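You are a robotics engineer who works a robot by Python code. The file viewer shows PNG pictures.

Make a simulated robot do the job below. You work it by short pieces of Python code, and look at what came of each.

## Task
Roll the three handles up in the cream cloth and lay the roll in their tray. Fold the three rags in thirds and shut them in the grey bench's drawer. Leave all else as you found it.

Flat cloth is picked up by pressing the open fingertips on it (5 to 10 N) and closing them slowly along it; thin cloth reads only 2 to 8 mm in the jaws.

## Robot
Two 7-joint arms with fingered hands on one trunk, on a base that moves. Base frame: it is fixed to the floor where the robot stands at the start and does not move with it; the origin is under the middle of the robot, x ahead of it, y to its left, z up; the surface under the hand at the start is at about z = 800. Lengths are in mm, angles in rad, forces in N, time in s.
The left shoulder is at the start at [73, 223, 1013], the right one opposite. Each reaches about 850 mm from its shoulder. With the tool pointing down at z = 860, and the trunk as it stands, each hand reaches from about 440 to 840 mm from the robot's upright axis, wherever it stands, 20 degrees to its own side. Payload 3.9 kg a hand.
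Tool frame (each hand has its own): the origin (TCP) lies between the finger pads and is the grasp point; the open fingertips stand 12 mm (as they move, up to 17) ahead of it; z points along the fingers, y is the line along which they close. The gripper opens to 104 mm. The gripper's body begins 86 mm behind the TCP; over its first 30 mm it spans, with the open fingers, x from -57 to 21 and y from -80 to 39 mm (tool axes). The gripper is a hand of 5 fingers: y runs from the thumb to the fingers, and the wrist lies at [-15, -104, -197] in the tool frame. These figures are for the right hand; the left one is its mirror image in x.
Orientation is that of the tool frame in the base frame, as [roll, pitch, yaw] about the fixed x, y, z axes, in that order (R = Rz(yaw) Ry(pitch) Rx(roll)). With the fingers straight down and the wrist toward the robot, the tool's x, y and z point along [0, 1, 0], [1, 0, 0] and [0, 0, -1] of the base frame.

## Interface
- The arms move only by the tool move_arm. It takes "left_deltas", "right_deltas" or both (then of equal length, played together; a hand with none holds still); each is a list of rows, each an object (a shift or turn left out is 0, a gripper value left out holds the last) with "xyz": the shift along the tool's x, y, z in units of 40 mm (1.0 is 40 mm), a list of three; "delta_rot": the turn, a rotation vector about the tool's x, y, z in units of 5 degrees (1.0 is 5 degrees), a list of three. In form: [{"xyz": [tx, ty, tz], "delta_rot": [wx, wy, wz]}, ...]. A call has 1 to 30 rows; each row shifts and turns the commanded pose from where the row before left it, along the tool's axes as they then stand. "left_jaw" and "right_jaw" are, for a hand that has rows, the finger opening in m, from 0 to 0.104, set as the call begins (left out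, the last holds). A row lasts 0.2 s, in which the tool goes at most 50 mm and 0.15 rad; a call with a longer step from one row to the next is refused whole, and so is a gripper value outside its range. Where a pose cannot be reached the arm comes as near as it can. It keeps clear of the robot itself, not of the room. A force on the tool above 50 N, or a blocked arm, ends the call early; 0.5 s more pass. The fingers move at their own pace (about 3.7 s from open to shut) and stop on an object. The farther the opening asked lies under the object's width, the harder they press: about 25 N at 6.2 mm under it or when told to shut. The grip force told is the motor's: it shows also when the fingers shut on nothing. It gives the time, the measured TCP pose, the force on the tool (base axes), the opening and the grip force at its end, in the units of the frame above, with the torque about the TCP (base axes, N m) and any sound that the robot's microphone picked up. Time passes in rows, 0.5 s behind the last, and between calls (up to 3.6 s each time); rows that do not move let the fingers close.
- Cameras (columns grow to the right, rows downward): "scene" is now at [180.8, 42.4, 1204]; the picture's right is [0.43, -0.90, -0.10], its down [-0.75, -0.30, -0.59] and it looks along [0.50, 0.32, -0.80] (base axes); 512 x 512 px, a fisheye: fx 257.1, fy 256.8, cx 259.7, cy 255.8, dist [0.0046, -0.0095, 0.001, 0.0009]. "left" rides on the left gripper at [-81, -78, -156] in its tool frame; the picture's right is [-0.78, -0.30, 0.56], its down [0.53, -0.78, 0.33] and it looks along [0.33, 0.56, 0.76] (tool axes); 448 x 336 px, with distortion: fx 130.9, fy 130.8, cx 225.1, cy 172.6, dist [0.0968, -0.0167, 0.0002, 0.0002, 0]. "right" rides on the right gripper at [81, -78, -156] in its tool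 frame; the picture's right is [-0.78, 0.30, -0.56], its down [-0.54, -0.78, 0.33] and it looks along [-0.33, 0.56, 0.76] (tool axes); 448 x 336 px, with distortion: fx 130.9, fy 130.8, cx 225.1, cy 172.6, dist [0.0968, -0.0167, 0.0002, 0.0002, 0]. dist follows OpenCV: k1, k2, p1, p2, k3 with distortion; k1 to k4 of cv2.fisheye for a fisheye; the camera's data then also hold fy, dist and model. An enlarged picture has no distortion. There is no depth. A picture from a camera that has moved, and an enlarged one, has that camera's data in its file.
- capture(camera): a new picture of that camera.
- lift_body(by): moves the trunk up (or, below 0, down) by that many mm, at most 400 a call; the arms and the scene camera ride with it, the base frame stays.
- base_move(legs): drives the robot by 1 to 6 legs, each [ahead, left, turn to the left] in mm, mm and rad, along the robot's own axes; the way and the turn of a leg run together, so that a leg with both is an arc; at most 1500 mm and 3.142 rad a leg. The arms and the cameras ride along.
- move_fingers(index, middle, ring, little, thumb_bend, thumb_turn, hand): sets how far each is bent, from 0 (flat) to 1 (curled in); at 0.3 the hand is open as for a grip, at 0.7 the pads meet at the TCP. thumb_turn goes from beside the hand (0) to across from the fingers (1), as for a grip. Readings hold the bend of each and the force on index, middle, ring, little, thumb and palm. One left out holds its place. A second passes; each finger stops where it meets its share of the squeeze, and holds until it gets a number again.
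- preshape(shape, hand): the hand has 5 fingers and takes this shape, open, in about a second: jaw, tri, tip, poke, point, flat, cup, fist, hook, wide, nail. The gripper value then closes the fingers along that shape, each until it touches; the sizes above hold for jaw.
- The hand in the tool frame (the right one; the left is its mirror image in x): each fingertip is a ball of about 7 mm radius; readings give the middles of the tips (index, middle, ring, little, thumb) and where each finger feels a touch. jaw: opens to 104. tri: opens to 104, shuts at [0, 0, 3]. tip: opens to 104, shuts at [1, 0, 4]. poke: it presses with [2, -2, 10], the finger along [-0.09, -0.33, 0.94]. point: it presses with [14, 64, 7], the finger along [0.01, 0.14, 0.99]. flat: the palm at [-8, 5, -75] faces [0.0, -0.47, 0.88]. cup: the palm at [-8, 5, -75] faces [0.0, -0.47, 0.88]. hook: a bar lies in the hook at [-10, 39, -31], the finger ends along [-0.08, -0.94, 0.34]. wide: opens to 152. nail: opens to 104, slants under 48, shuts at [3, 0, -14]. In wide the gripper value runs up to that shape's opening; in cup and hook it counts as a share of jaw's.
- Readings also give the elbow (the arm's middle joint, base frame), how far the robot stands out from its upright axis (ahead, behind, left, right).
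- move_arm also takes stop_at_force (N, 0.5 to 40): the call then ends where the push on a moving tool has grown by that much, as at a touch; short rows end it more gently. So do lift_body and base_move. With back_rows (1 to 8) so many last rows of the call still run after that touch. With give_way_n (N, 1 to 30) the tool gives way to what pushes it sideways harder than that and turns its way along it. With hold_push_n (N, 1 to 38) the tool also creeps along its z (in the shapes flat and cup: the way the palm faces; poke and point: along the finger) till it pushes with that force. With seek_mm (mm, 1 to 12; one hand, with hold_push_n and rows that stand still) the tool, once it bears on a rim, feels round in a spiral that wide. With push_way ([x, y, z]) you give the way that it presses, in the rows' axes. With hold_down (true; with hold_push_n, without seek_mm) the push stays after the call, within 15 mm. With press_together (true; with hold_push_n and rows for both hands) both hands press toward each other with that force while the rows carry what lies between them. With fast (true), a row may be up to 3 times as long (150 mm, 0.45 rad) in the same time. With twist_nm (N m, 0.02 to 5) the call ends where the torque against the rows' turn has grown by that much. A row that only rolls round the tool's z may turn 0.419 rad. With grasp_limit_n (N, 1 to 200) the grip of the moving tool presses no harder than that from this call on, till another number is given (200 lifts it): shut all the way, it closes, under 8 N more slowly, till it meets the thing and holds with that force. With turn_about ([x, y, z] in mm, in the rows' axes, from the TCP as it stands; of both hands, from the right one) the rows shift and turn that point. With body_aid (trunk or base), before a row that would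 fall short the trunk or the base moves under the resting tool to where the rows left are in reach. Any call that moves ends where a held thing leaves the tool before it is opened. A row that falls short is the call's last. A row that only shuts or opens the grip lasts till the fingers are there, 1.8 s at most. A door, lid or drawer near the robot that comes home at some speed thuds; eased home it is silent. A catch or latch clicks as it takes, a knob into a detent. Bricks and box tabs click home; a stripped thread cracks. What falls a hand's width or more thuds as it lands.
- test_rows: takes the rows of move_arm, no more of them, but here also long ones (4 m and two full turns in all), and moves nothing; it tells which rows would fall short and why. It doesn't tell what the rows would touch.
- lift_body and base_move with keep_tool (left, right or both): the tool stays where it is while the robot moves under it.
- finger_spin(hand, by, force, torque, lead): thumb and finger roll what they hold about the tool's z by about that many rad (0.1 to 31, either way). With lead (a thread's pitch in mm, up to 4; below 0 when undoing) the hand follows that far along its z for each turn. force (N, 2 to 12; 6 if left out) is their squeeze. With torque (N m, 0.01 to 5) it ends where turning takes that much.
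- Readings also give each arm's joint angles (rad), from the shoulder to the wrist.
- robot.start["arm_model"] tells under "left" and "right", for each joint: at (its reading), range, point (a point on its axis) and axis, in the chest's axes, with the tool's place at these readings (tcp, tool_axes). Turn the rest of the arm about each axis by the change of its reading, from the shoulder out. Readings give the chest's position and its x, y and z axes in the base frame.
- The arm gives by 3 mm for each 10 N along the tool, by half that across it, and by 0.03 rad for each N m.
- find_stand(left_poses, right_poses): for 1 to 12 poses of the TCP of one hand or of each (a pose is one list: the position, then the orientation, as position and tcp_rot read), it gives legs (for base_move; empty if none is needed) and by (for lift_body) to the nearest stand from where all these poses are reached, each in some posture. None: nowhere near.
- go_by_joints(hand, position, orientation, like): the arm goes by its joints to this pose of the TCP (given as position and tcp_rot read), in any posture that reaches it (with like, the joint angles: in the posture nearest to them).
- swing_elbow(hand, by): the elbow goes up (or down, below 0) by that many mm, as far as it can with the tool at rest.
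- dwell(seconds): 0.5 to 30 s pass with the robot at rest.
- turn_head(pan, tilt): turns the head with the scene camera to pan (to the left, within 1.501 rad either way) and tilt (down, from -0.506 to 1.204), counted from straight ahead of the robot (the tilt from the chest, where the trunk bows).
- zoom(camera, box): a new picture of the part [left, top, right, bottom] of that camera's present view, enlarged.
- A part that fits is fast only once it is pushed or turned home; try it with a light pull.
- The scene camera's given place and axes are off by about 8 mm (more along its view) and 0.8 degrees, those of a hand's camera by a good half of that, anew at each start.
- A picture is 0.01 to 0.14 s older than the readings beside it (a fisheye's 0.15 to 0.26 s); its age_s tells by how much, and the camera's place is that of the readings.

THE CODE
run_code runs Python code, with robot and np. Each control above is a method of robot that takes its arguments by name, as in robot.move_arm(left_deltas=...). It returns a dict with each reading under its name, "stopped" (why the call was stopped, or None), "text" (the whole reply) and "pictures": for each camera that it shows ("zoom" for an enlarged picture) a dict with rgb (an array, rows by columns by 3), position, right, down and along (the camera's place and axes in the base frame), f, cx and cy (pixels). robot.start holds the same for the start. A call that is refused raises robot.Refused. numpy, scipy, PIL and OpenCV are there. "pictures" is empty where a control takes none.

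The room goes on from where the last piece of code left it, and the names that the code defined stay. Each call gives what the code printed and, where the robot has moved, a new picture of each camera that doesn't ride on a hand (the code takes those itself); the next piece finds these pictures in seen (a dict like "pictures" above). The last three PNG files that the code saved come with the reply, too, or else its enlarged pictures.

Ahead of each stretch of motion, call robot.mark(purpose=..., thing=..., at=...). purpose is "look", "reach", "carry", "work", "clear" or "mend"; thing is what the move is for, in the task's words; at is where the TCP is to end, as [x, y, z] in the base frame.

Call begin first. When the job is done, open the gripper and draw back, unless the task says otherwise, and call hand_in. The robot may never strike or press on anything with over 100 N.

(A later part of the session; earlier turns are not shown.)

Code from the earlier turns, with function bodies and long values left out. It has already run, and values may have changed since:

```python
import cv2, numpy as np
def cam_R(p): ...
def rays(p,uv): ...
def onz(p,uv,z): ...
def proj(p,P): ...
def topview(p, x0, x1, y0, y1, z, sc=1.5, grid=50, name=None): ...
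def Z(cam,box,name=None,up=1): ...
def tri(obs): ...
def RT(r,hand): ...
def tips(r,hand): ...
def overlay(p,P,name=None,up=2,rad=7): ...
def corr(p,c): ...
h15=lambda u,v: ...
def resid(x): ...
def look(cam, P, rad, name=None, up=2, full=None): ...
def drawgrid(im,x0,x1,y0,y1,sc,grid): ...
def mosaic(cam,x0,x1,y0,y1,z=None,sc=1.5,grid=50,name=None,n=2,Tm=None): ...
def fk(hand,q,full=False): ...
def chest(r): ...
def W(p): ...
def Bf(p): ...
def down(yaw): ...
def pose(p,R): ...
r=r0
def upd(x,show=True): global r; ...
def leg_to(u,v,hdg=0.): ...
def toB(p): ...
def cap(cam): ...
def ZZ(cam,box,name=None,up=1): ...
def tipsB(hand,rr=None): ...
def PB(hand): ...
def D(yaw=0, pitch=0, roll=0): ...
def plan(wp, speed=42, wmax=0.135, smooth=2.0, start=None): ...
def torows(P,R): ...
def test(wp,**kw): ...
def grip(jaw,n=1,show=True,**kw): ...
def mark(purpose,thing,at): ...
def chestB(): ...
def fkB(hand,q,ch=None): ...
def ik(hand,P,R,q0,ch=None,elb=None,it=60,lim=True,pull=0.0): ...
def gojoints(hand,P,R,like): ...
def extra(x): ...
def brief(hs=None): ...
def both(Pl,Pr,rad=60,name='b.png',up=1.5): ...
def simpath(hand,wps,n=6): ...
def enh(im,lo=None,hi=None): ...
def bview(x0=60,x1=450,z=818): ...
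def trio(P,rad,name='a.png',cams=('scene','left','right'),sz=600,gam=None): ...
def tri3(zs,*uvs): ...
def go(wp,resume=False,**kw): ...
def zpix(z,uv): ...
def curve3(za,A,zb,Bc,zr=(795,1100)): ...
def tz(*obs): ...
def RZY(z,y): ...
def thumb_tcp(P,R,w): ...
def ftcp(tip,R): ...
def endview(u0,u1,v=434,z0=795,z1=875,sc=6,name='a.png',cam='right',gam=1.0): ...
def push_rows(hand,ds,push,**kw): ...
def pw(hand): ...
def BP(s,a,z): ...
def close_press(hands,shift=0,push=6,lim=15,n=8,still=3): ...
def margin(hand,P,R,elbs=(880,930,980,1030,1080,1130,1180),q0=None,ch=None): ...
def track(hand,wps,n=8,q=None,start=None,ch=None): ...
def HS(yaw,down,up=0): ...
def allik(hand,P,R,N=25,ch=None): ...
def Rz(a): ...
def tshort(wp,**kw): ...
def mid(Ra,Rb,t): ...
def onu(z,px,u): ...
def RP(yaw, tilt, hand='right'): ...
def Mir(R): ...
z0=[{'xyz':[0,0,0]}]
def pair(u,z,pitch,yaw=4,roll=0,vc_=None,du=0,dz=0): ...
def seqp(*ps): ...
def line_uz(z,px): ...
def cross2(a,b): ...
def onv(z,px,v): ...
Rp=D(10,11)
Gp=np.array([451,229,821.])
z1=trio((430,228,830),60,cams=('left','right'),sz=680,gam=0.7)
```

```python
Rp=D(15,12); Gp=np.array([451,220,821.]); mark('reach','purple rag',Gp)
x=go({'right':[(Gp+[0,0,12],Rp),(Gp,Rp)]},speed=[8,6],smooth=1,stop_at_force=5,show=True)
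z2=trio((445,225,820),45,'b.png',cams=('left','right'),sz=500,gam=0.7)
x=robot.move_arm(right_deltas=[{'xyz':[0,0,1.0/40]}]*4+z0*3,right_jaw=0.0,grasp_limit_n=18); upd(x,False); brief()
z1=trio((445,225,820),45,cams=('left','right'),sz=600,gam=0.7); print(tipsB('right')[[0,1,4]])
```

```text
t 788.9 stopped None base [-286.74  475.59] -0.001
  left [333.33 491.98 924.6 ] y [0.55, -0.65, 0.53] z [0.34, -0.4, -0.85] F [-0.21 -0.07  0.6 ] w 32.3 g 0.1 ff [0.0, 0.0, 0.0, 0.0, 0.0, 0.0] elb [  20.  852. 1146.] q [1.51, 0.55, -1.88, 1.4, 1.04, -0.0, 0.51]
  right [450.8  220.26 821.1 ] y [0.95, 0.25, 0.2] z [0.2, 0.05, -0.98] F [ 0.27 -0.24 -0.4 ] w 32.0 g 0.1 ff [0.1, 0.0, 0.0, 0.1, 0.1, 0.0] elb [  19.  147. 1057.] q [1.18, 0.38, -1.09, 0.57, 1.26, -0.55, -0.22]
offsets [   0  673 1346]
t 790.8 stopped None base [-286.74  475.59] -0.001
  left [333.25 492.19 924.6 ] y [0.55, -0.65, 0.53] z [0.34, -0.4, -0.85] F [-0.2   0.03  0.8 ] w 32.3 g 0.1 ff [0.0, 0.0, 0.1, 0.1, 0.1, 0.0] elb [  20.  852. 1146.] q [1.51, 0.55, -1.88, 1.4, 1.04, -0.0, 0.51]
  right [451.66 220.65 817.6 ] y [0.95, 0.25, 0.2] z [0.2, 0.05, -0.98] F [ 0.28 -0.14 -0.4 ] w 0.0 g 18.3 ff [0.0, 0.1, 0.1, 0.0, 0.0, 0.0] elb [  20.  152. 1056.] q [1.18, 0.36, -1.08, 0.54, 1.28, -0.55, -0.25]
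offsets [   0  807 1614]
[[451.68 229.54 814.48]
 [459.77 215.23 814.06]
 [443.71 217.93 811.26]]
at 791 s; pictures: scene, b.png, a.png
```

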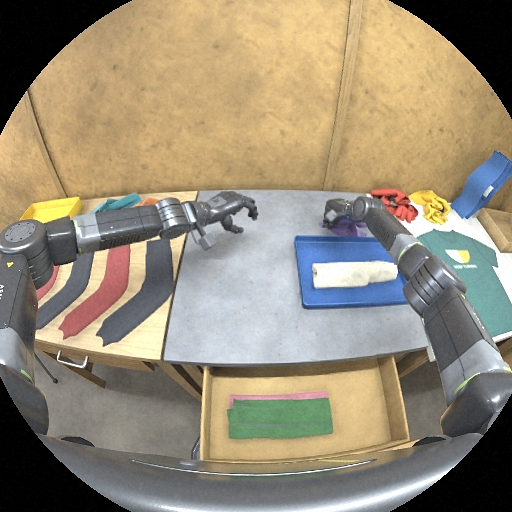

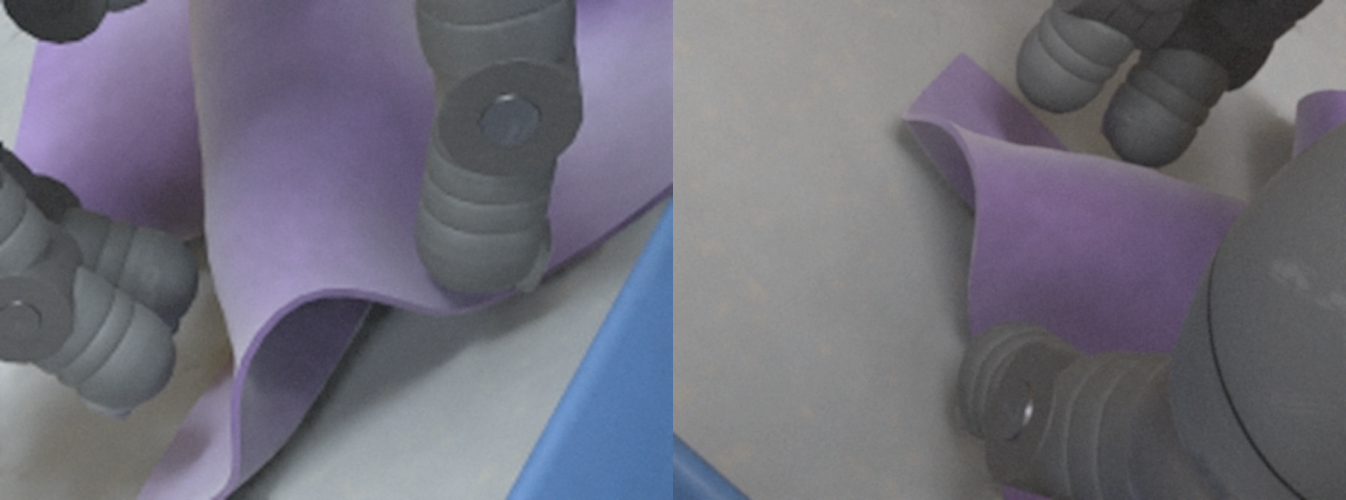

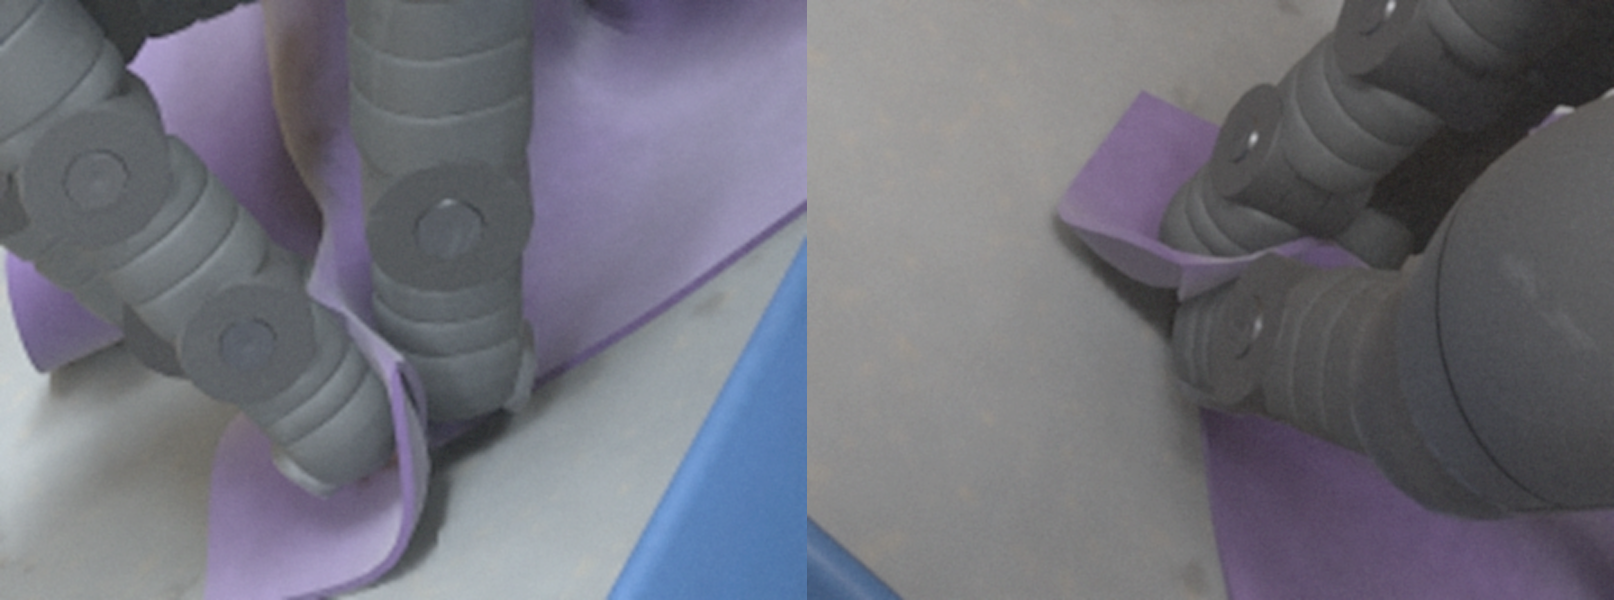

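```python
RRh=D(55,42)
wpR=[((455,190,930),D(17,16)),((455,185,1130),D(25,30)),((440,200,1245),D(35,40)),((300,390,1255),RRh)]
wpL=[((320,520,940),D(-50,32)),((290,580,975),D(-50,35)),((260,620,1000),D(-52,38)),((235,640,1020),D(-55,40))]
if tshort({'right':wpR,'left':wpL},speed=25,wmax=0.1,smooth=3):
    mark('carry','purple rag',(300,390,1255))
    x=go({'right':wpR,'left':wpL},speed=[18,28,24,18],wmax=0.1,smooth=3,still=3)
z1=trio((300,395,1060),215,cams=('scene','left'),sz=780,gam=0.8)
```

```text
30 every row is in reach
t 800.7 stopped None base [-286.74  475.59] -0.001
  left [ 234.61  639.99 1019.8 ] y [0.44, -0.62, 0.65] z [0.37, -0.53, -0.76] F [-0.19  0.12  0.6 ] w 32.3 g 0.0 ff [0.0, 0.0, 0.1, 0.0, 0.1, 0.0] elb [-103.  977. 1223.] q [1.94, 1.07, -2.25, 1.82, 0.63, 0.32, 0.92]
  right [ 299.45  390.17 1254.4 ] y [0.43, 0.61, 0.67] z [0.38, 0.55, -0.74] F [ 0.23 -0.53 -0.9 ] w 0.0 g 17.6 ff [0.1, 0.1, 0.1, 0.0, 0.0, 0.0] elb [  -4.   58. 1153.] q [1.46, 0.67, -0.82, 1.52, 1.68, -0.86, -0.23]
   + left_mean force [-0.16, 0.23, 0.6]
   + right_mean force [0.37, -0.46, -0.63]
offsets [   0  780 1829]
at 801 s; pictures: scene, a.png
```

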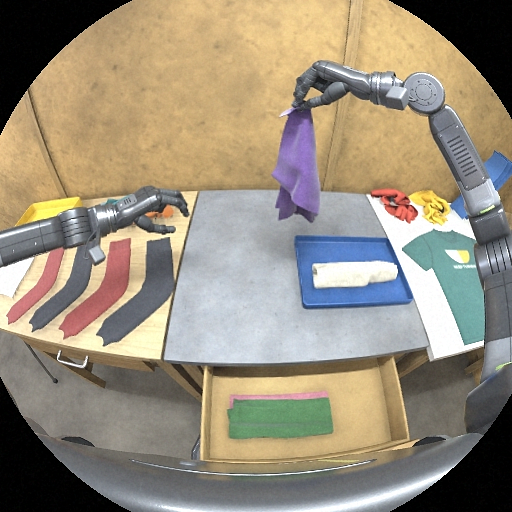

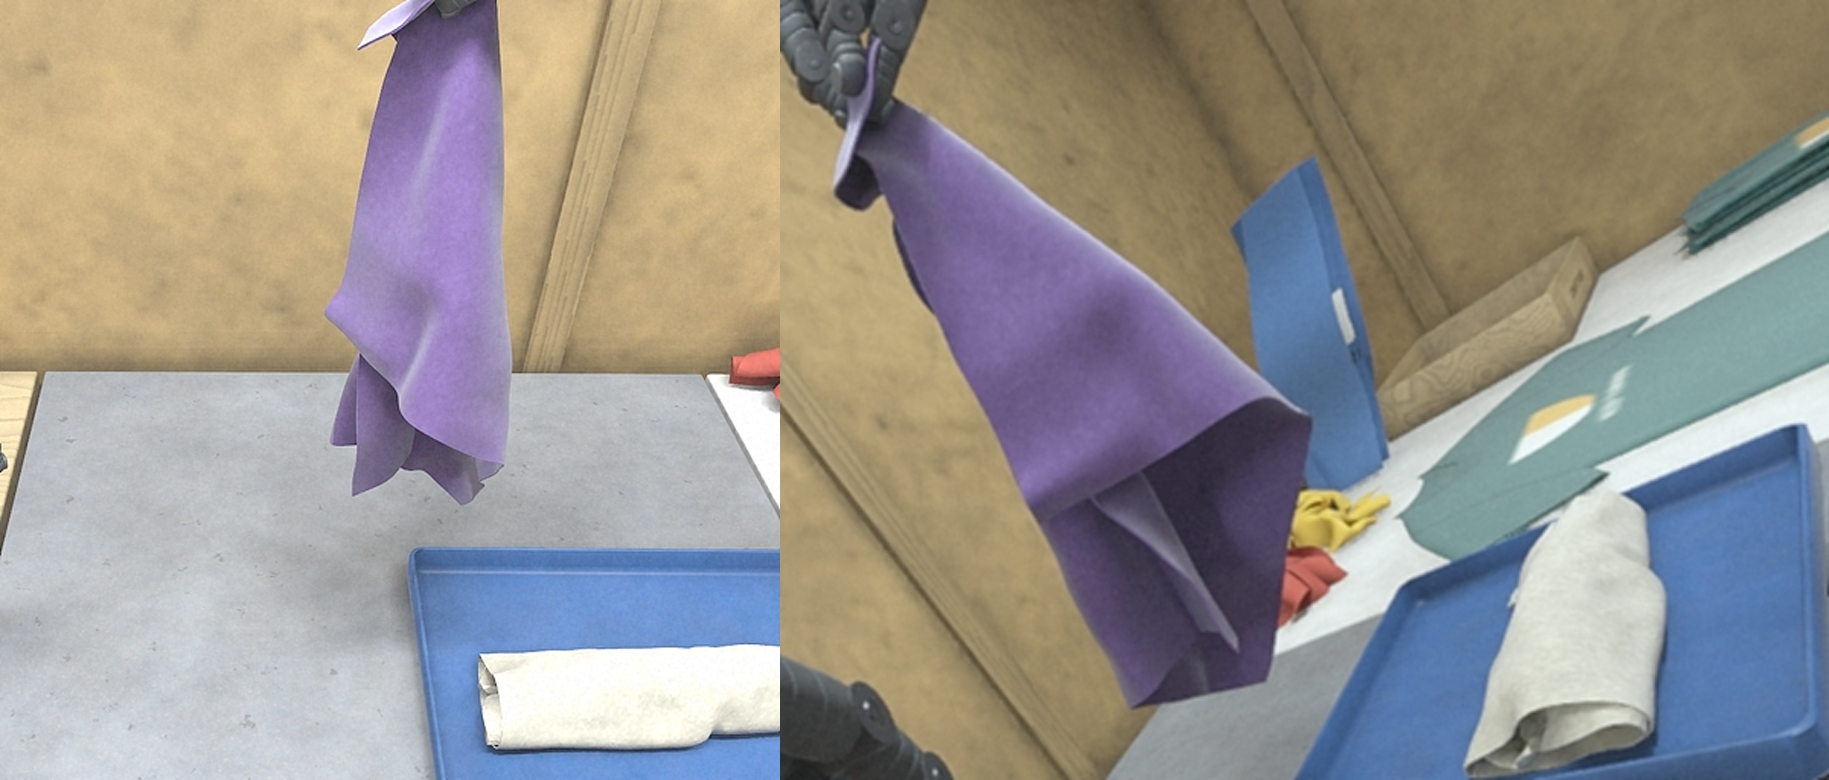

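```python
z1=trio((300,420,1050),75,cams=('scene','left'),sz=780,gam=0.8)
```

```text
offsets [   0  780 1829]
at 804 s; pictures: a.png
```

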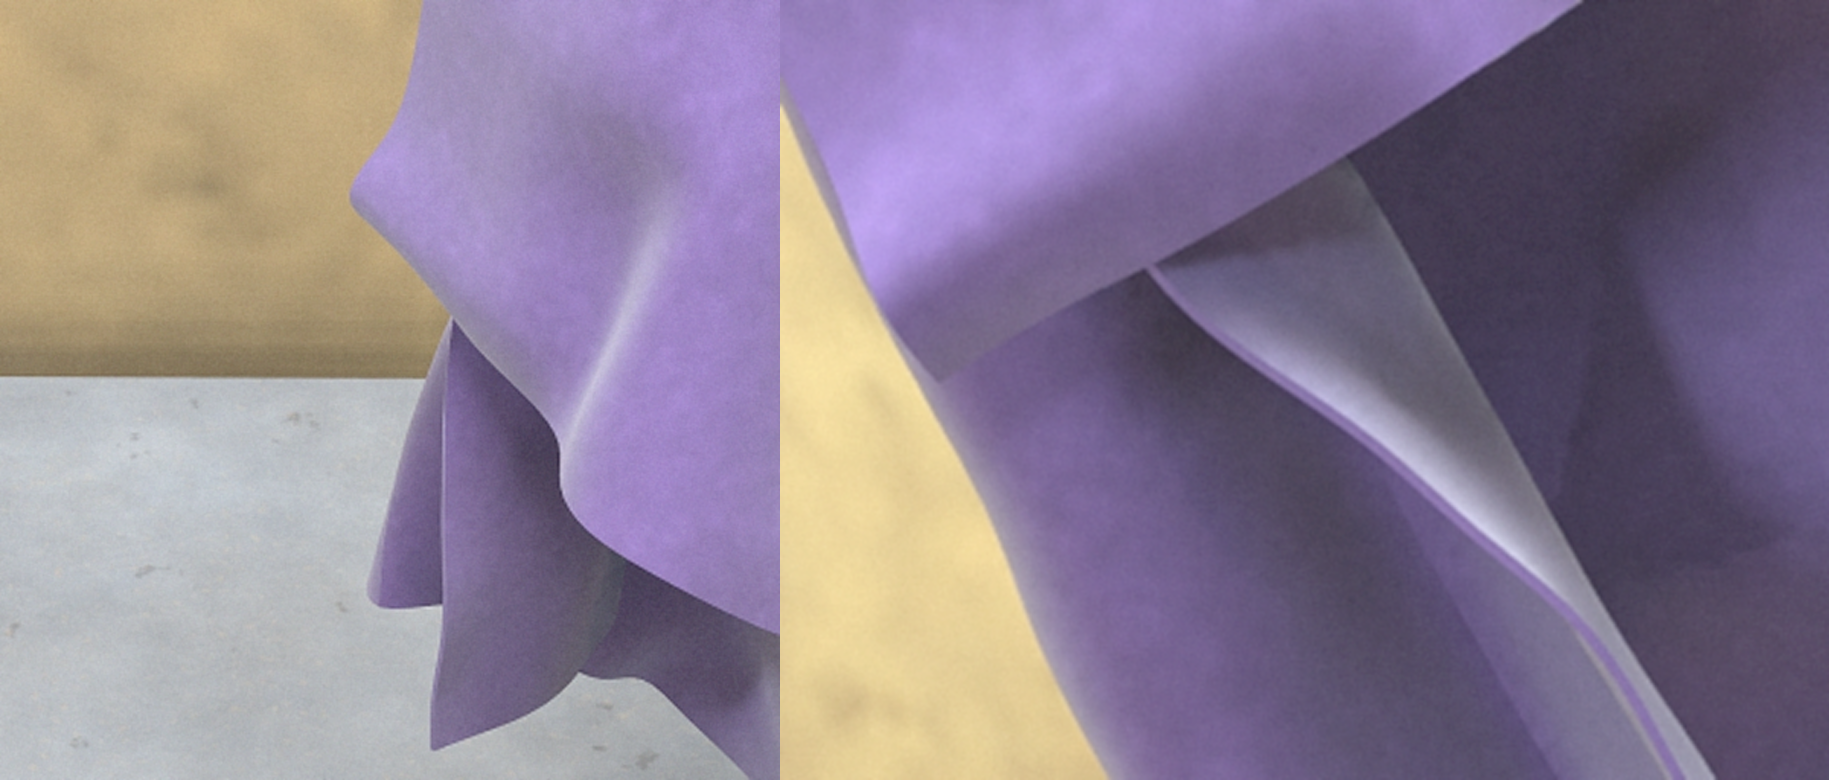

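```python
pl_=[(422,0),(412,70),(392,130),(360,172),(349,195),(362,215),(410,265),(455,320),(520,385),(555,430),(560,480),(580,525),(640,565),(780,632)]
cc=curve3(z1[1],[(880,305),(940,382),(1000,345),(1080,302),(1200,238),(1350,155),(1500,55),(850,235),(820,170)],z1[0],pl_,zr=(950,1200)); print(cc.round(1))
print(np.linalg.norm(cc[:,:3]-PB('right')[0],axis=1).round())
print(tri3(z1,(349,197),(880,305)),tri3(z1,(365,218),(940,382)))
```

```text
[[ 331.4  416.  1080.5   22.5]
 [ 320.3  428.6 1070.5   13. ]
 [ 316.5  421.7 1069.5    2.7]
 [ 307.3  418.4 1068.     8.1]
 [ 296.9  409.6 1065.5    1.1]
 [ 281.3  402.9 1063.     9.2]
 [ 269.1  390.2 1061.5   10.7]
 [ 331.6  412.9 1088.5   23.9]
 [ 329.6  413.2 1096.    18.8]]
[179. 189. 188. 189. 190. 193. 195. 171. 163.]
(array([ 318.8 ,  429.98, 1079.98]), array([1.1, 1.1])) (array([ 323.42,  425.51, 1070.85]), array([0.7, 0.7]))
at 804 s; pictures: none, as the robot has not moved
```

```python
c_=np.array([323.4,425.5,1071.]); Pp=PB('right')[0]
PRn=np.array([270,410,1245.]); RRn=D(100,42)
cor=PRn+Rz(45)@(c_-Pp); RgL=Mir(HS(102,5,12)); G=cor+RgL[:,2]*14+[0,0,12]; pre=G-RgL[:,2]*70
print(cor,G,pre)
RRs=D(12,8,38); RLs=Mir(D(12,15,14))
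sq={'right':[(PRn,RRn),(PRn,RRn),((250,430,1205),mid(RRn,RRs,.5)),((230,445,1160),RRs),((420,445,950),D(12,5,35)),((150,445,825),D(12,30,30))],
    'left':[(pre,RgL),(G,RgL),((245,565,1085),mid(RgL,RLs,.5)),((230,625,1160),RLs),((420,625,950),Mir(D(12,8,14))),((150,625,825),Mir(D(12,35,12)))]}
tshort(sq,speed=20,wmax=0.1,smooth=2)
for h in sq:
    q=None; st=None
    for P,R in sq[h]:
        w,q,J=track(h,[(P,R)],q=q,start=st); st=(np.array(P,float),R); print(h,w,q,J[3].round())
```

```text
[ 261.95  451.92 1061.6 ] [ 259.05  438.27 1072.38] [ 273.55  506.48 1078.48]
63 left hand would fall short: row 14, 15, 16, 17, 18, 19, 20, 21, 24, 25, 26 (row 14: joint 3, 7 at its end (1 is at the shoulder); short by 8.0 mm and 0.052 rad; another posture of the arm reaches the last pose; with body_aid the robot looks for a place from which the rows are in reach)
right 0.36 [ 1.6   0.29 -0.7   0.68  2.21 -1.65 -1.08] [  50.  169. 1191.]
right 0.36 [ 1.6   0.29 -0.7   0.68  2.21 -1.65 -1.08] [  50.  169. 1191.]
right 0.46 [ 1.41  0.61 -0.87  1.46  1.95 -1.   -0.12] [   6.   73. 1137.]
right 0.7 [ 1.58  0.72 -1.17  1.81  1.37 -0.98  1.11] [  -9.   47. 1179.]
right 0.63 [ 1.34  0.22 -1.18  0.69  1.64 -0.75  0.17] [  46.  194. 1101.]
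right 0.55 [ 0.35  0.68 -0.95  1.97 -0.17 -0.45  1.33] [-175.   56.  930.]
left 0.25 [ 1.78  0.62 -2.26  1.44  1.12  0.75  1.94] [   6.  873. 1214.]
left 0.32 [ 1.71  0.54 -2.14  1.5   1.26  0.62  1.74] [  22.  849. 1198.]
left 0.05 [ 2.26  0.75 -2.52  1.8   1.01  0.23  1.79] [ -60.  910. 1317.]
left -11.08 [ 2.95  0.43 -2.57  2.06 -0.16  0.06  3.  ] [-182.  822. 1470.]
left -10.53 [ 1.88  0.31 -2.53  0.96 -0.36  0.3   2.97] [  41.  784. 1249.]
left -1.81 [ 1.55  0.78 -2.56  2.08 -0.73 -1.14  2.52] [ -29.  919. 1149.]
at 804 s; pictures: scene
```

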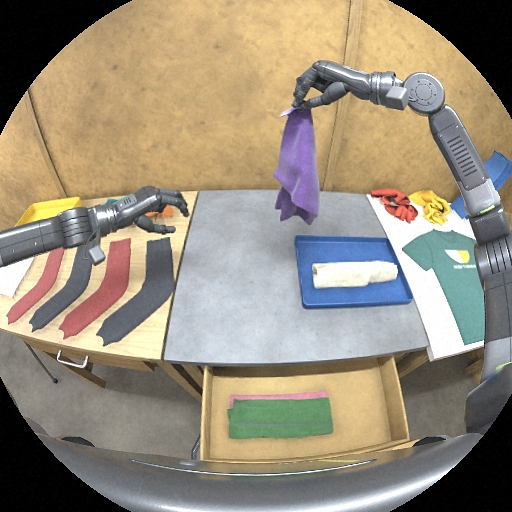

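```python
qn=np.array(r['left_joint angles'])
ql,ep,er,J=ik('left',pre,RgL,np.array([0.8,0.55,-0.9,1.6,2.0,-0.4,0.3]),elb=1010); print(ql,ep,er,J[3])
for t_ in np.linspace(0,1,6):
    p,Rr,J,ax=fkB('left',qn+(ql-qn)*t_,chestB()); print(p.round(),Rr[:,2].round(2),J[3].round())
q=ql; st=(pre,RgL)
for P,R in sq['left'][1:]:
    w,q,J=track('left',[(P,R)],q=q,start=st); st=(np.array(P,float),R); print(w,q,J[3].round())
```

```text
[ 0.91  0.59 -0.8   1.44  2.33 -0.61  0.06] 1.0595055015615777e-07 1.637238231238449e-09 [ -44.05  866.05 1010.  ]
[ 233.  638. 1020.] [ 0.37 -0.53 -0.77] [-102.  976. 1223.]
[ 284.  604. 1038.] [ 0.39 -0.56 -0.73] [ -69.  956. 1197.]
[ 308.  568. 1040.] [ 0.32 -0.63 -0.71] [ -44.  935. 1160.]
[ 308.  531. 1037.] [ 0.15 -0.75 -0.64] [ -30.  913. 1114.]
[ 292.  503. 1048.] [-0.05 -0.9  -0.44] [ -30.  890. 1063.]
[ 274.  506. 1078.] [-0.21 -0.97 -0.09] [ -44.  866. 1010.]
0.55 [ 0.93  0.51 -0.92  1.5   2.24 -0.44  0.13] [ -30.  841. 1006.]
0.67 [ 1.47  0.97 -1.4   1.8   1.73 -0.45  0.68] [ -68.  955. 1155.]
0.57 [ 1.89  0.97 -1.48  1.94  1.32 -1.02  0.94] [ -75.  955. 1238.]
0.64 [ 1.5   0.49 -1.56  0.96  1.52 -0.67  0.33] [  29.  833. 1148.]
0.43 [ 0.52  1.03 -1.25  2.08 -0.66 -0.67  1.83] [-176.  966. 1018.]
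at 804 s; pictures: none, as the robot has not moved
```

```python
mark('reach','purple rag',pre)
gojoints('left',pre,RgL,ql)
x=go({'right':[(PRn,RRn)]},speed=14,wmax=0.07,smooth=4,still=4)
z1=trio((262,452,1068),55,cams=('scene','left'),sz=750,gam=0.8); print(tipsB('left')[[0,1,4]])
```

```text
t 805.7 stopped None base [-286.74  475.59] -0.001
  left [ 272.88  506.41 1079.  ] y [0.95, -0.22, 0.21] z [-0.21, -0.97, -0.08] F [-0.27  1.04  1.  ] w 32.3 g 0.2 ff [0.0, 0.0, 0.1, 0.0, 0.0, 0.0] elb [  -5.  894. 1178.] q [1.64, 0.7, -2.0, 1.45, 0.87, 0.62, 2.05]
  right [ 298.81  389.04 1255.  ] y [0.43, 0.61, 0.67] z [0.38, 0.55, -0.74] F [ 0.15 -0.42 -0.5 ] w 0.0 g 17.6 ff [0.1, 0.0, 0.1, 0.0, 0.0, 0.0] elb [  -4.   57. 1154.] q [1.46, 0.67, -0.82, 1.52, 1.68, -0.86, -0.23]
t 809.9 stopped None base [-286.74  475.59] -0.001
  left [ 273.22  506.77 1078.5 ] y [0.95, -0.22, 0.21] z [-0.21, -0.97, -0.09] F [-0.48  0.97  1.2 ] w 32.3 g 0.1 ff [0.1, 0.0, 0.0, 0.0, 0.1, 0.0] elb [  -5.  894. 1178.] q [1.64, 0.7, -2.0, 1.45, 0.87, 0.62, 2.05]
  right [ 270.59  410.32 1244.5 ] y [-0.13, 0.73, 0.67] z [-0.12, 0.66, -0.75] F [ 0.28 -0.14 -0.8 ] w 0.0 g 17.4 ff [0.0, 0.1, 0.0, 0.0, 0.0, 0.1] elb [  50.  171. 1188.] q [1.59, 0.28, -0.66, 0.69, 2.18, -1.66, -1.07]
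   + left_mean force [-0.46, 0.81, 1.03]
   + right_mean force [0.32, -0.16, -0.82]
offsets [   0  750 1759]
[[ 292.55  497.45 1091.15]
 [ 296.07  498.46 1074.65]
 [ 249.9   509.09 1073.39]]
at 810 s; pictures: scene, a.png
```

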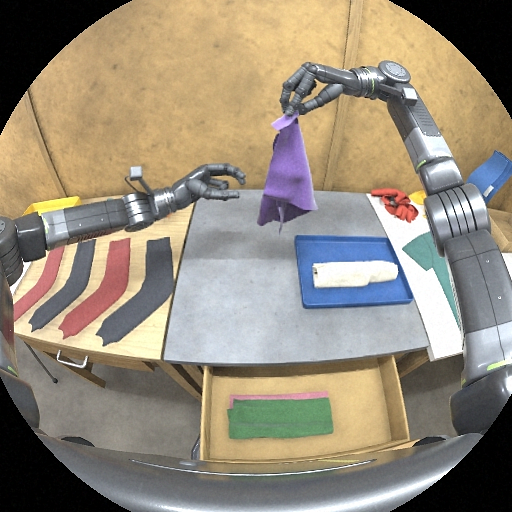

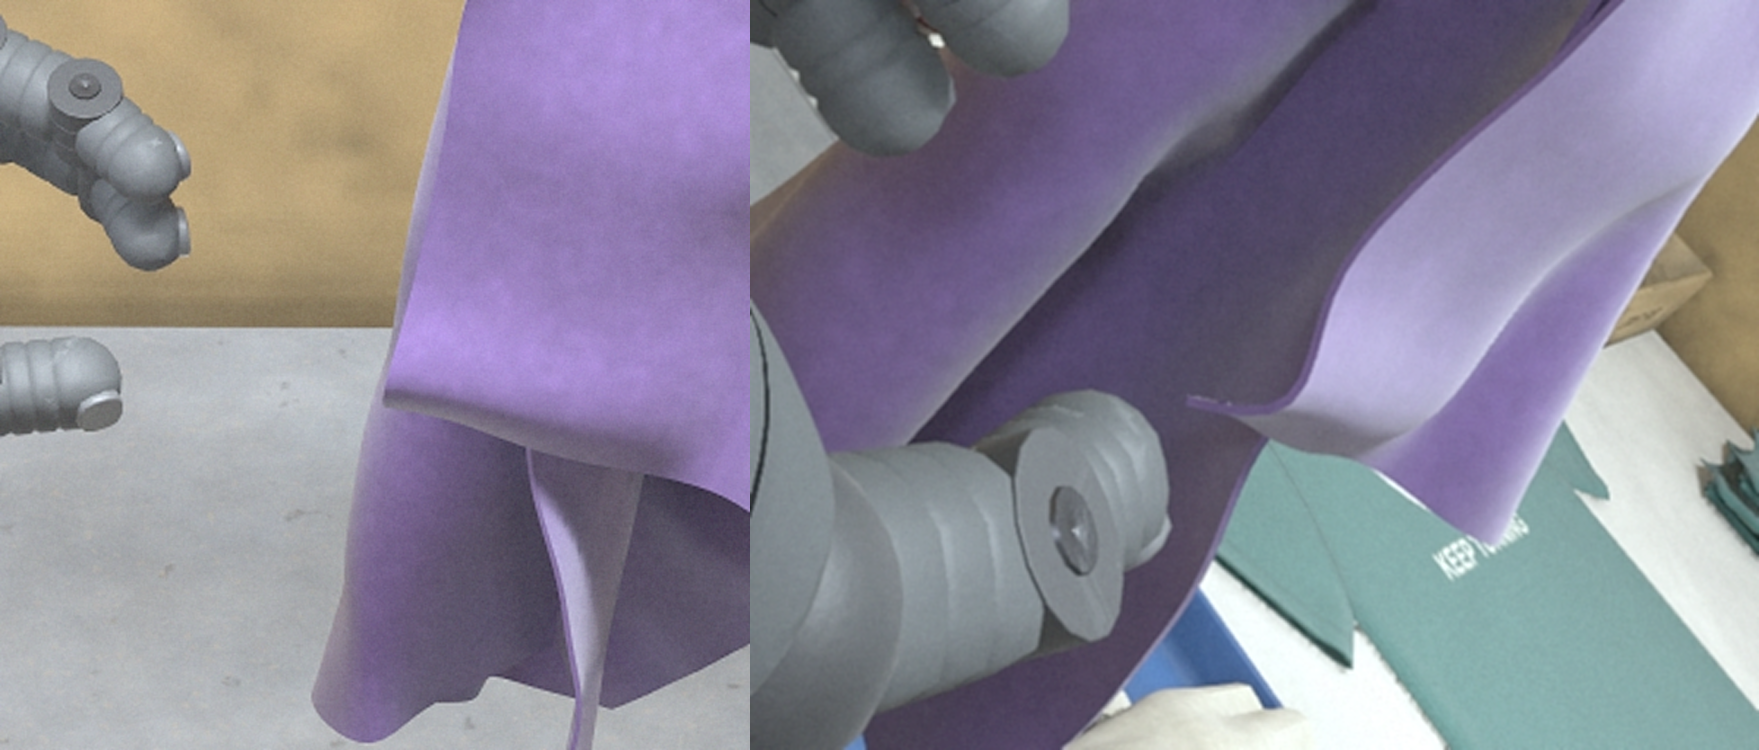

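```python
pl_=[(467,0),(440,150),(415,280),(397,345),(385,385),(384,405),(450,422),(530,447),(640,473),(700,488),(750,512)]
print(curve3(z1[1],[(1187,403),(1262,413),(1300,388),(1330,295),(1400,200),(1480,120),(1330,452),(1372,467)],z1[0],pl_,zr=(1000,1200)).round(1))
G=np.array([262,438,1076.])
def stretch(RLm,RLe,zm=1085):
    return {'right':[(PRn,RRn),((250,430,1205),mid(RRn,RRs,.5)),((230,445,1160),RRs),((420,445,950),D(12,5,35)),((150,445,825),D(12,30,30))],
    'left':[(G,RgL),((245,565,zm),RLm),((230,625,1160),RLe),((420,625,950),Mir(D(12,8,14))),((150,625,825),Mir(D(12,35,12)))]}
for nm,RLm,RLe in [('a',mid(RgL,RLs,.5),RLs),('b',Mir(D(50,45,10)),Mir(D(20,35,14))),('c',Mir(HS(55,5,30)),Mir(D(15,40,20))),('d',Mir(HS(60,30,10)),Mir(D(10,25,35))),('e',Mir(D(75,25,5)),Mir(D(35,25,10)))]:
    print(nm,end=' '); tshort(stretch(RLm,RLe),speed=20,wmax=0.1,smooth=2)
```

```text
[[ 275.1  381.2 1027.5    0.2]
 [ 253.6  451.6 1066.     1. ]
 [ 252.7  452.1 1072.     2.2]
 [ 258.9  448.6 1081.     1. ]
 [ 262.   445.8 1094.5    1.4]
 [ 262.8  444.5 1108.     3.7]
 [ 254.1  386.4 1044.     0.5]
 [ 248.4  386.7 1048.     0.4]]
a 50 left hand would fall short: row 9, 10, 11, 12, 13, 14, 15, 16, 17, 18, 19, 22, 23, 24 (row 9: joint 3, 7 at its end (1 is at the shoulder); short by 3.0 mm and 0.017 rad; another posture of the arm reaches the last pose; with body_aid the robot looks for a place from which the rows are in reach)
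b 55 every row is in reach
c 53 every row is in reach
d 51 every row is in reach
e 57 left hand would fall short: row 23, 24, 25 (row 23: joint 3, 7 at its end (1 is at the shoulder); short by 31.0 mm and 0.052 rad; another posture of the arm reaches the last pose; with body_aid the robot looks for a place from which the rows are in reach)
at 810 s; pictures: scene
```

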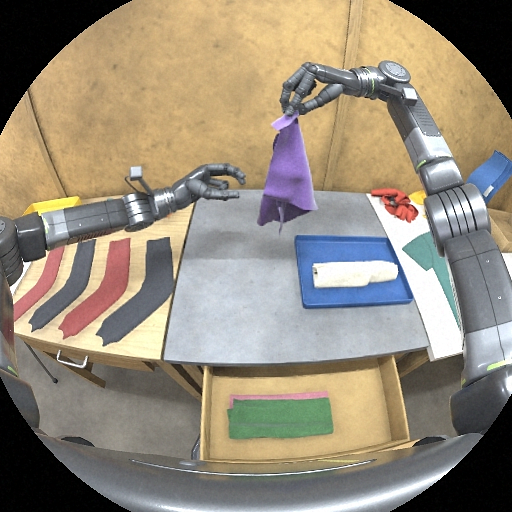

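```python
G=np.array([253,440,1073.]); mark('reach','purple rag',G)
x=go({'left':[(G-RgL[:,2]*35,RgL),(G,RgL)]},speed=16,still=0,show=False)
x=grip({'left':0},4,grasp_limit_n=18)
z1=trio((253,440,1072),45,cams=('scene','left'),sz=600,gam=0.7); print(tipsB('left').round(1)[[0,1,4]], np.linalg.norm(PB('left')[0]-PB('right')[0]))
```

```text
t 815.3 stopped None base [-286.74  475.59] -0.001
  left [ 252.86  440.22 1073.3 ] y [0.95, -0.22, 0.21] z [-0.21, -0.97, -0.09] F [0.13 0.99 1.  ] w 0.0 g 17.9 ff [0.0, 0.1, 0.0, 0.0, 0.0, 0.1] elb [   8.  874. 1152.] q [1.53, 0.63, -1.85, 1.54, 0.97, 0.44, 1.86]
  right [ 270.65  410.01 1244.5 ] y [-0.13, 0.73, 0.67] z [-0.12, 0.66, -0.75] F [ 0.37 -0.25 -0.9 ] w 0.0 g 17.8 ff [0.0, 0.0, 0.0, 0.0, 0.1, 0.0] elb [  50.  171. 1188.] q [1.59, 0.28, -0.66, 0.69, 2.18, -1.66, -1.07]
   + left_mean force [-0.29, 0.88, 0.99]
   + right_mean force [0.34, -0.16, -0.84]
offsets [   0  600 1407]
[[ 254.8  435.  1081.8]
 [ 254.   437.2 1065.7]
 [ 248.1  438.3 1074.3]] 174.75405574692684
at 815 s; pictures: scene, a.png
```

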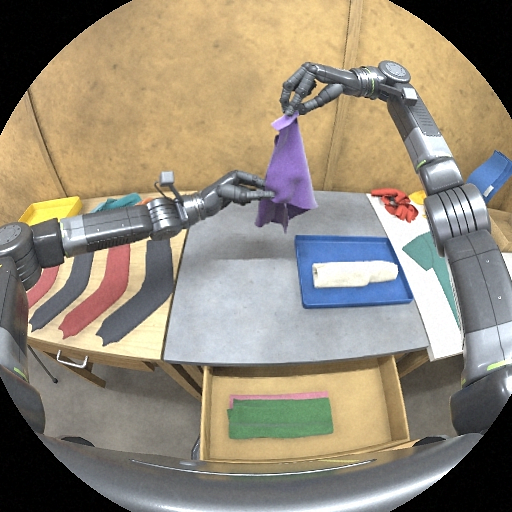

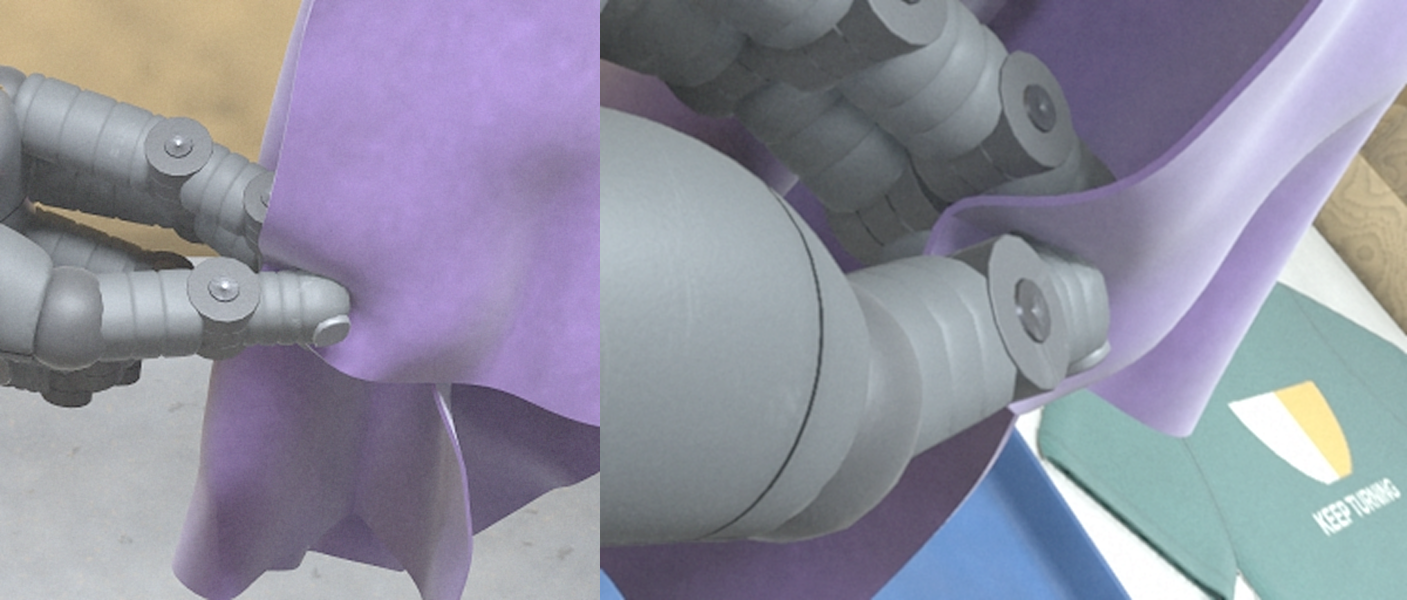

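```python
RLe=Mir(D(10,22,30)); RLm=Mir(HS(60,30,10)); P0=PB('right')[0]
L=[];Rr=[]
for t_,RL_ in ((0.25,mid(RgL,RLm,.5)),(0.5,RLm),(0.75,mid(RLm,RLe,.5)),(1.0,RLe)):
    pr_=P0*(1-t_)+np.array([215,455,1160])*t_
    a=np.radians(10+80*t_); d=np.array([-0.1*(1-t_),np.sin(a),-np.cos(a)]); d/=np.linalg.norm(d)
    Rr.append((pr_,mid(RRn,RRs,t_))); L.append((pr_+d*171,RL_))
mark('work','purple rag',L[-1][0])
if tshort({'left':L,'right':Rr},speed=22,wmax=0.1,smooth=3):
    x=go({'left':L,'right':Rr},speed=22,wmax=0.1,smooth=3,still=2)
z1=trio((215,520,1010),220,cams=('scene',),sz=900,gam=0.9); za=z1[0]
z2=trio((215,520,900),200,'b.png',cams=('left','right'),sz=650,gam=0.9)
```

```text
19 every row is in reach
t 820.0 stopped None base [-286.74  475.59] -0.001
  left [ 215.51  625.51 1160.4 ] y [0.91, -0.16, 0.37] z [0.23, -0.55, -0.81] F [-0.38 -1.36  0.4 ] w 0.0 g 17.8 ff [0.1, 0.1, 0.0, 0.0, 0.0, 0.0] elb [ -93.  971. 1136.] q [1.29, 1.04, -0.85, 2.04, 1.26, -0.96, 0.89]
  right [ 215.4   455.43 1159.7 ] y [0.97, 0.2, 0.14] z [-0.02, 0.62, -0.78] F [ 0.42  1.66 -0.4 ] w 0.0 g 17.5 ff [0.2, 0.0, 0.0, 0.0, 0.1, 0.1] elb [  -9.   50. 1176.] q [1.56, 0.71, -1.15, 1.87, 1.32, -1.0, 1.18]
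   + left_mean force [-0.03, -1.33, 0.34]
   + right_mean force [0.07, 1.47, -0.43]
offsets [  0 900]
offsets [   0  874 1748]
at 821 s; pictures: scene, a.png, b.png
```

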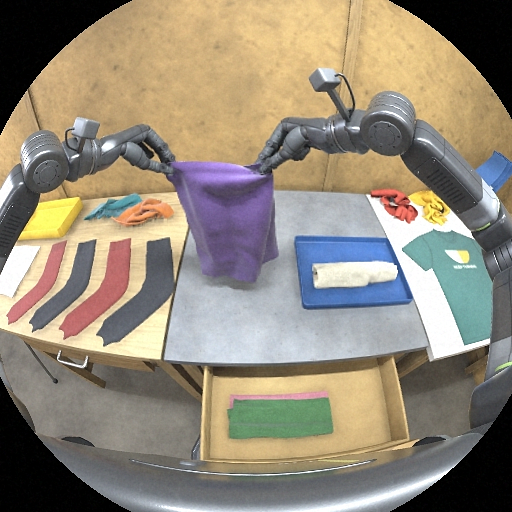

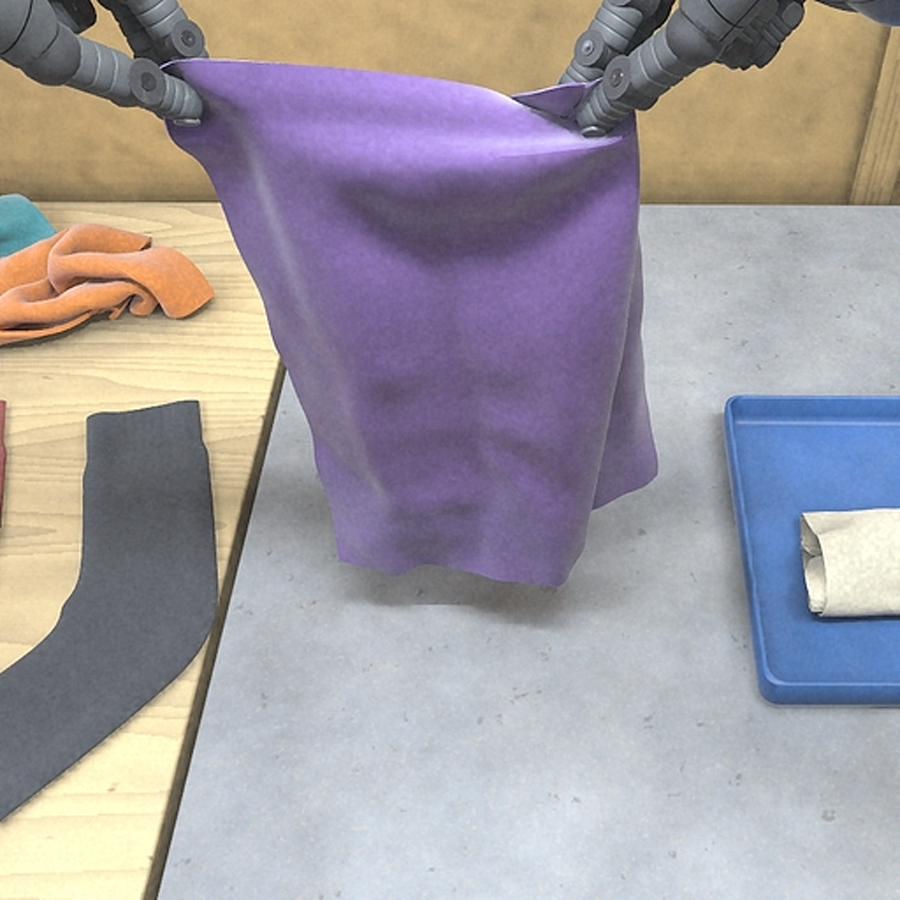

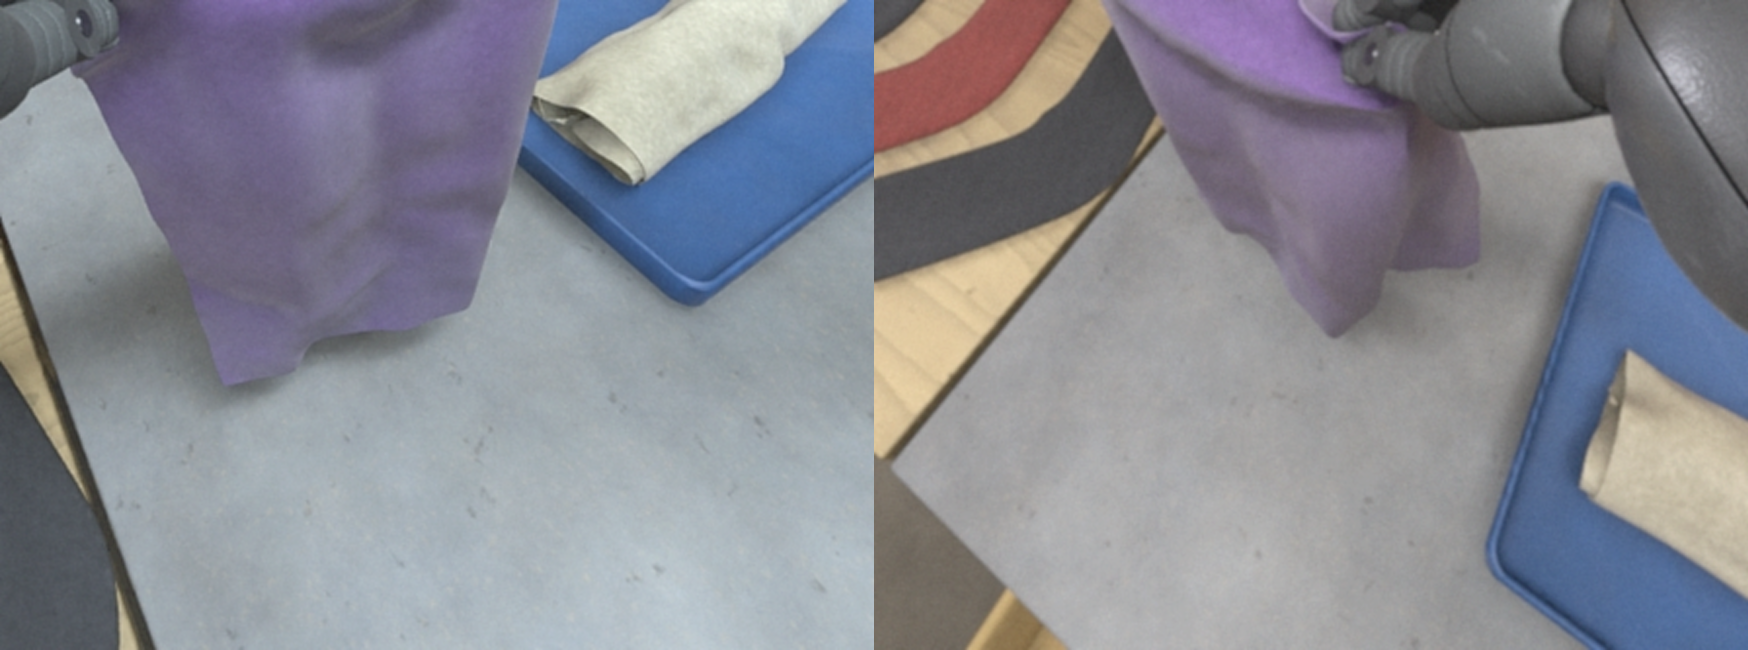

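```python
RLh=D(-55,40); PLh=np.array([260,580,1245.]); RgR=HS(80,12,20)
L=[];Rr=[];P0=PB('left')[0]; RL0=PB('left')[1]; RR0=PB('right')[1]
for t_ in (0.33,0.66,1.0):
    pl_=P0*(1-t_)+PLh*t_; a=np.radians(90-72*t_); d=np.array([-0.05*t_,-np.sin(a),-np.cos(a)]); d/=np.linalg.norm(d)
    L.append((pl_,mid(RL0,RLh,t_))); Rr.append((pl_+d*165,mid(RR0,RgR,t_)))
away=np.array([240,450,1030.])
ext={'left':L+[L[-1],L[-1],((215,630,1160),Mir(D(12,15,14)))],'right':Rr+[(away,RgR),(away+[10,80,-20],RgR),((215,400,1160),D(12,15,14))]}
tshort(ext,speed=20,wmax=0.1,smooth=2)
for h in ext:
    q=None; st=None
    for P,R in ext[h]:
        w,q,J=track(h,[(P,R)],q=q,start=st); st=(np.array(P,float),R); print(h,w,q,J[3].round())
```

```text
30 every row is in reach
left 0.49 [ 1.32  0.97 -0.84  1.94  1.37 -0.89  0.57] [ -75.  958. 1139.]
left 0.59 [ 1.36  0.89 -0.82  1.82  1.52 -0.86  0.22] [ -54.  941. 1142.]
left 0.71 [ 1.4   0.79 -0.78  1.68  1.67 -0.9  -0.16] [ -28.  917. 1146.]
left 0.84 [ 1.4   0.79 -0.78  1.68  1.67 -0.9  -0.16] [ -28.  917. 1146.]
left 0.84 [ 1.4   0.79 -0.78  1.68  1.67 -0.9  -0.16] [ -28.  917. 1146.]
left 0.52 [ 1.5   0.93 -0.98  2.    1.21 -1.27  0.88] [ -59.  948. 1170.]
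right 0.58 [ 1.34  0.77 -1.13  1.93  1.1  -0.72  1.32] [ -27.   34. 1122.]
right 0.58 [ 1.08  0.7  -1.04  1.92  0.76 -0.51  1.52] [ -36.   52. 1057.]
right 0.6 [ 0.83  0.46 -0.87  1.83  0.42 -0.4   1.64] [-46. 117. 977.]
right 0.66 [ 0.71  0.7  -0.89  1.85  0.49 -0.14  1.63] [-95.  49. 985.]
right 0.68 [ 0.68  0.44 -0.87  1.73  0.36 -0.22  1.57] [-76. 125. 944.]
right 0.49 [ 1.65  0.73 -1.16  1.98  1.1  -1.3   1.1 ] [ -12.   45. 1197.]
at 822 s; pictures: scene
```

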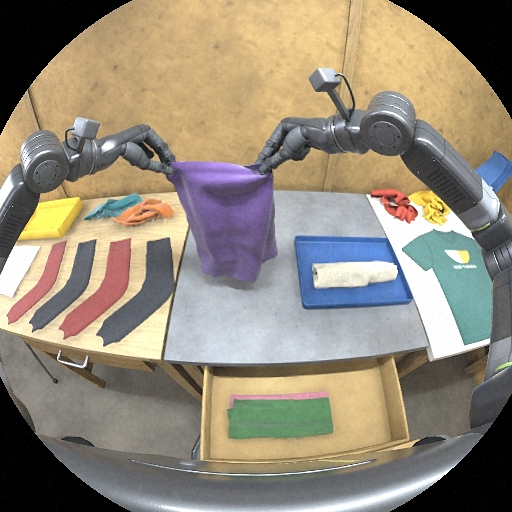

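```python
mark('mend','purple rag',away)
x=go({'left':L,'right':Rr},speed=20,wmax=0.1,smooth=3,show=False)
x=grip({'right':34},3,show=False)
x=go({'right':[(Rr[-1][0]+[-5,-55,0],RgR),(away,RgR)]},speed=16,smooth=2,still=3,resume=True)
z1=trio((260,560,1050),200,cams=('scene','right'),sz=780,gam=0.8)
```

```text
t 829.2 stopped None base [-286.74  475.59] -0.001
  left [ 259.45  579.93 1244.8 ] y [0.44, -0.62, 0.64] z [0.37, -0.53, -0.77] F [-0.27  0.24  0.5 ] w 0.0 g 17.4 ff [0.0, 0.0, 0.0, 0.0, 0.1, 0.0] elb [ -29.  920. 1147.] q [1.42, 0.79, -0.79, 1.69, 1.67, -0.89, -0.14]
  right [ 240.62  449.26 1028.2 ] y [0.94, -0.09, 0.33] z [0.17, 0.96, -0.21] F [-0.34 -0.26 -0.5 ] w 34.9 g 0.0 ff [0.0, 0.0, 0.1, 0.1, 0.1, 0.1] elb [-97.  49. 984.] q [0.71, 0.71, -0.88, 1.85, 0.54, -0.15, 1.58]
   + left_mean force [-0.3, 0.07, 0.62]
   + right_mean force [-0.18, -0.2, -0.49]
offsets [   0  780 1829]
at 830 s; pictures: scene, a.png
```

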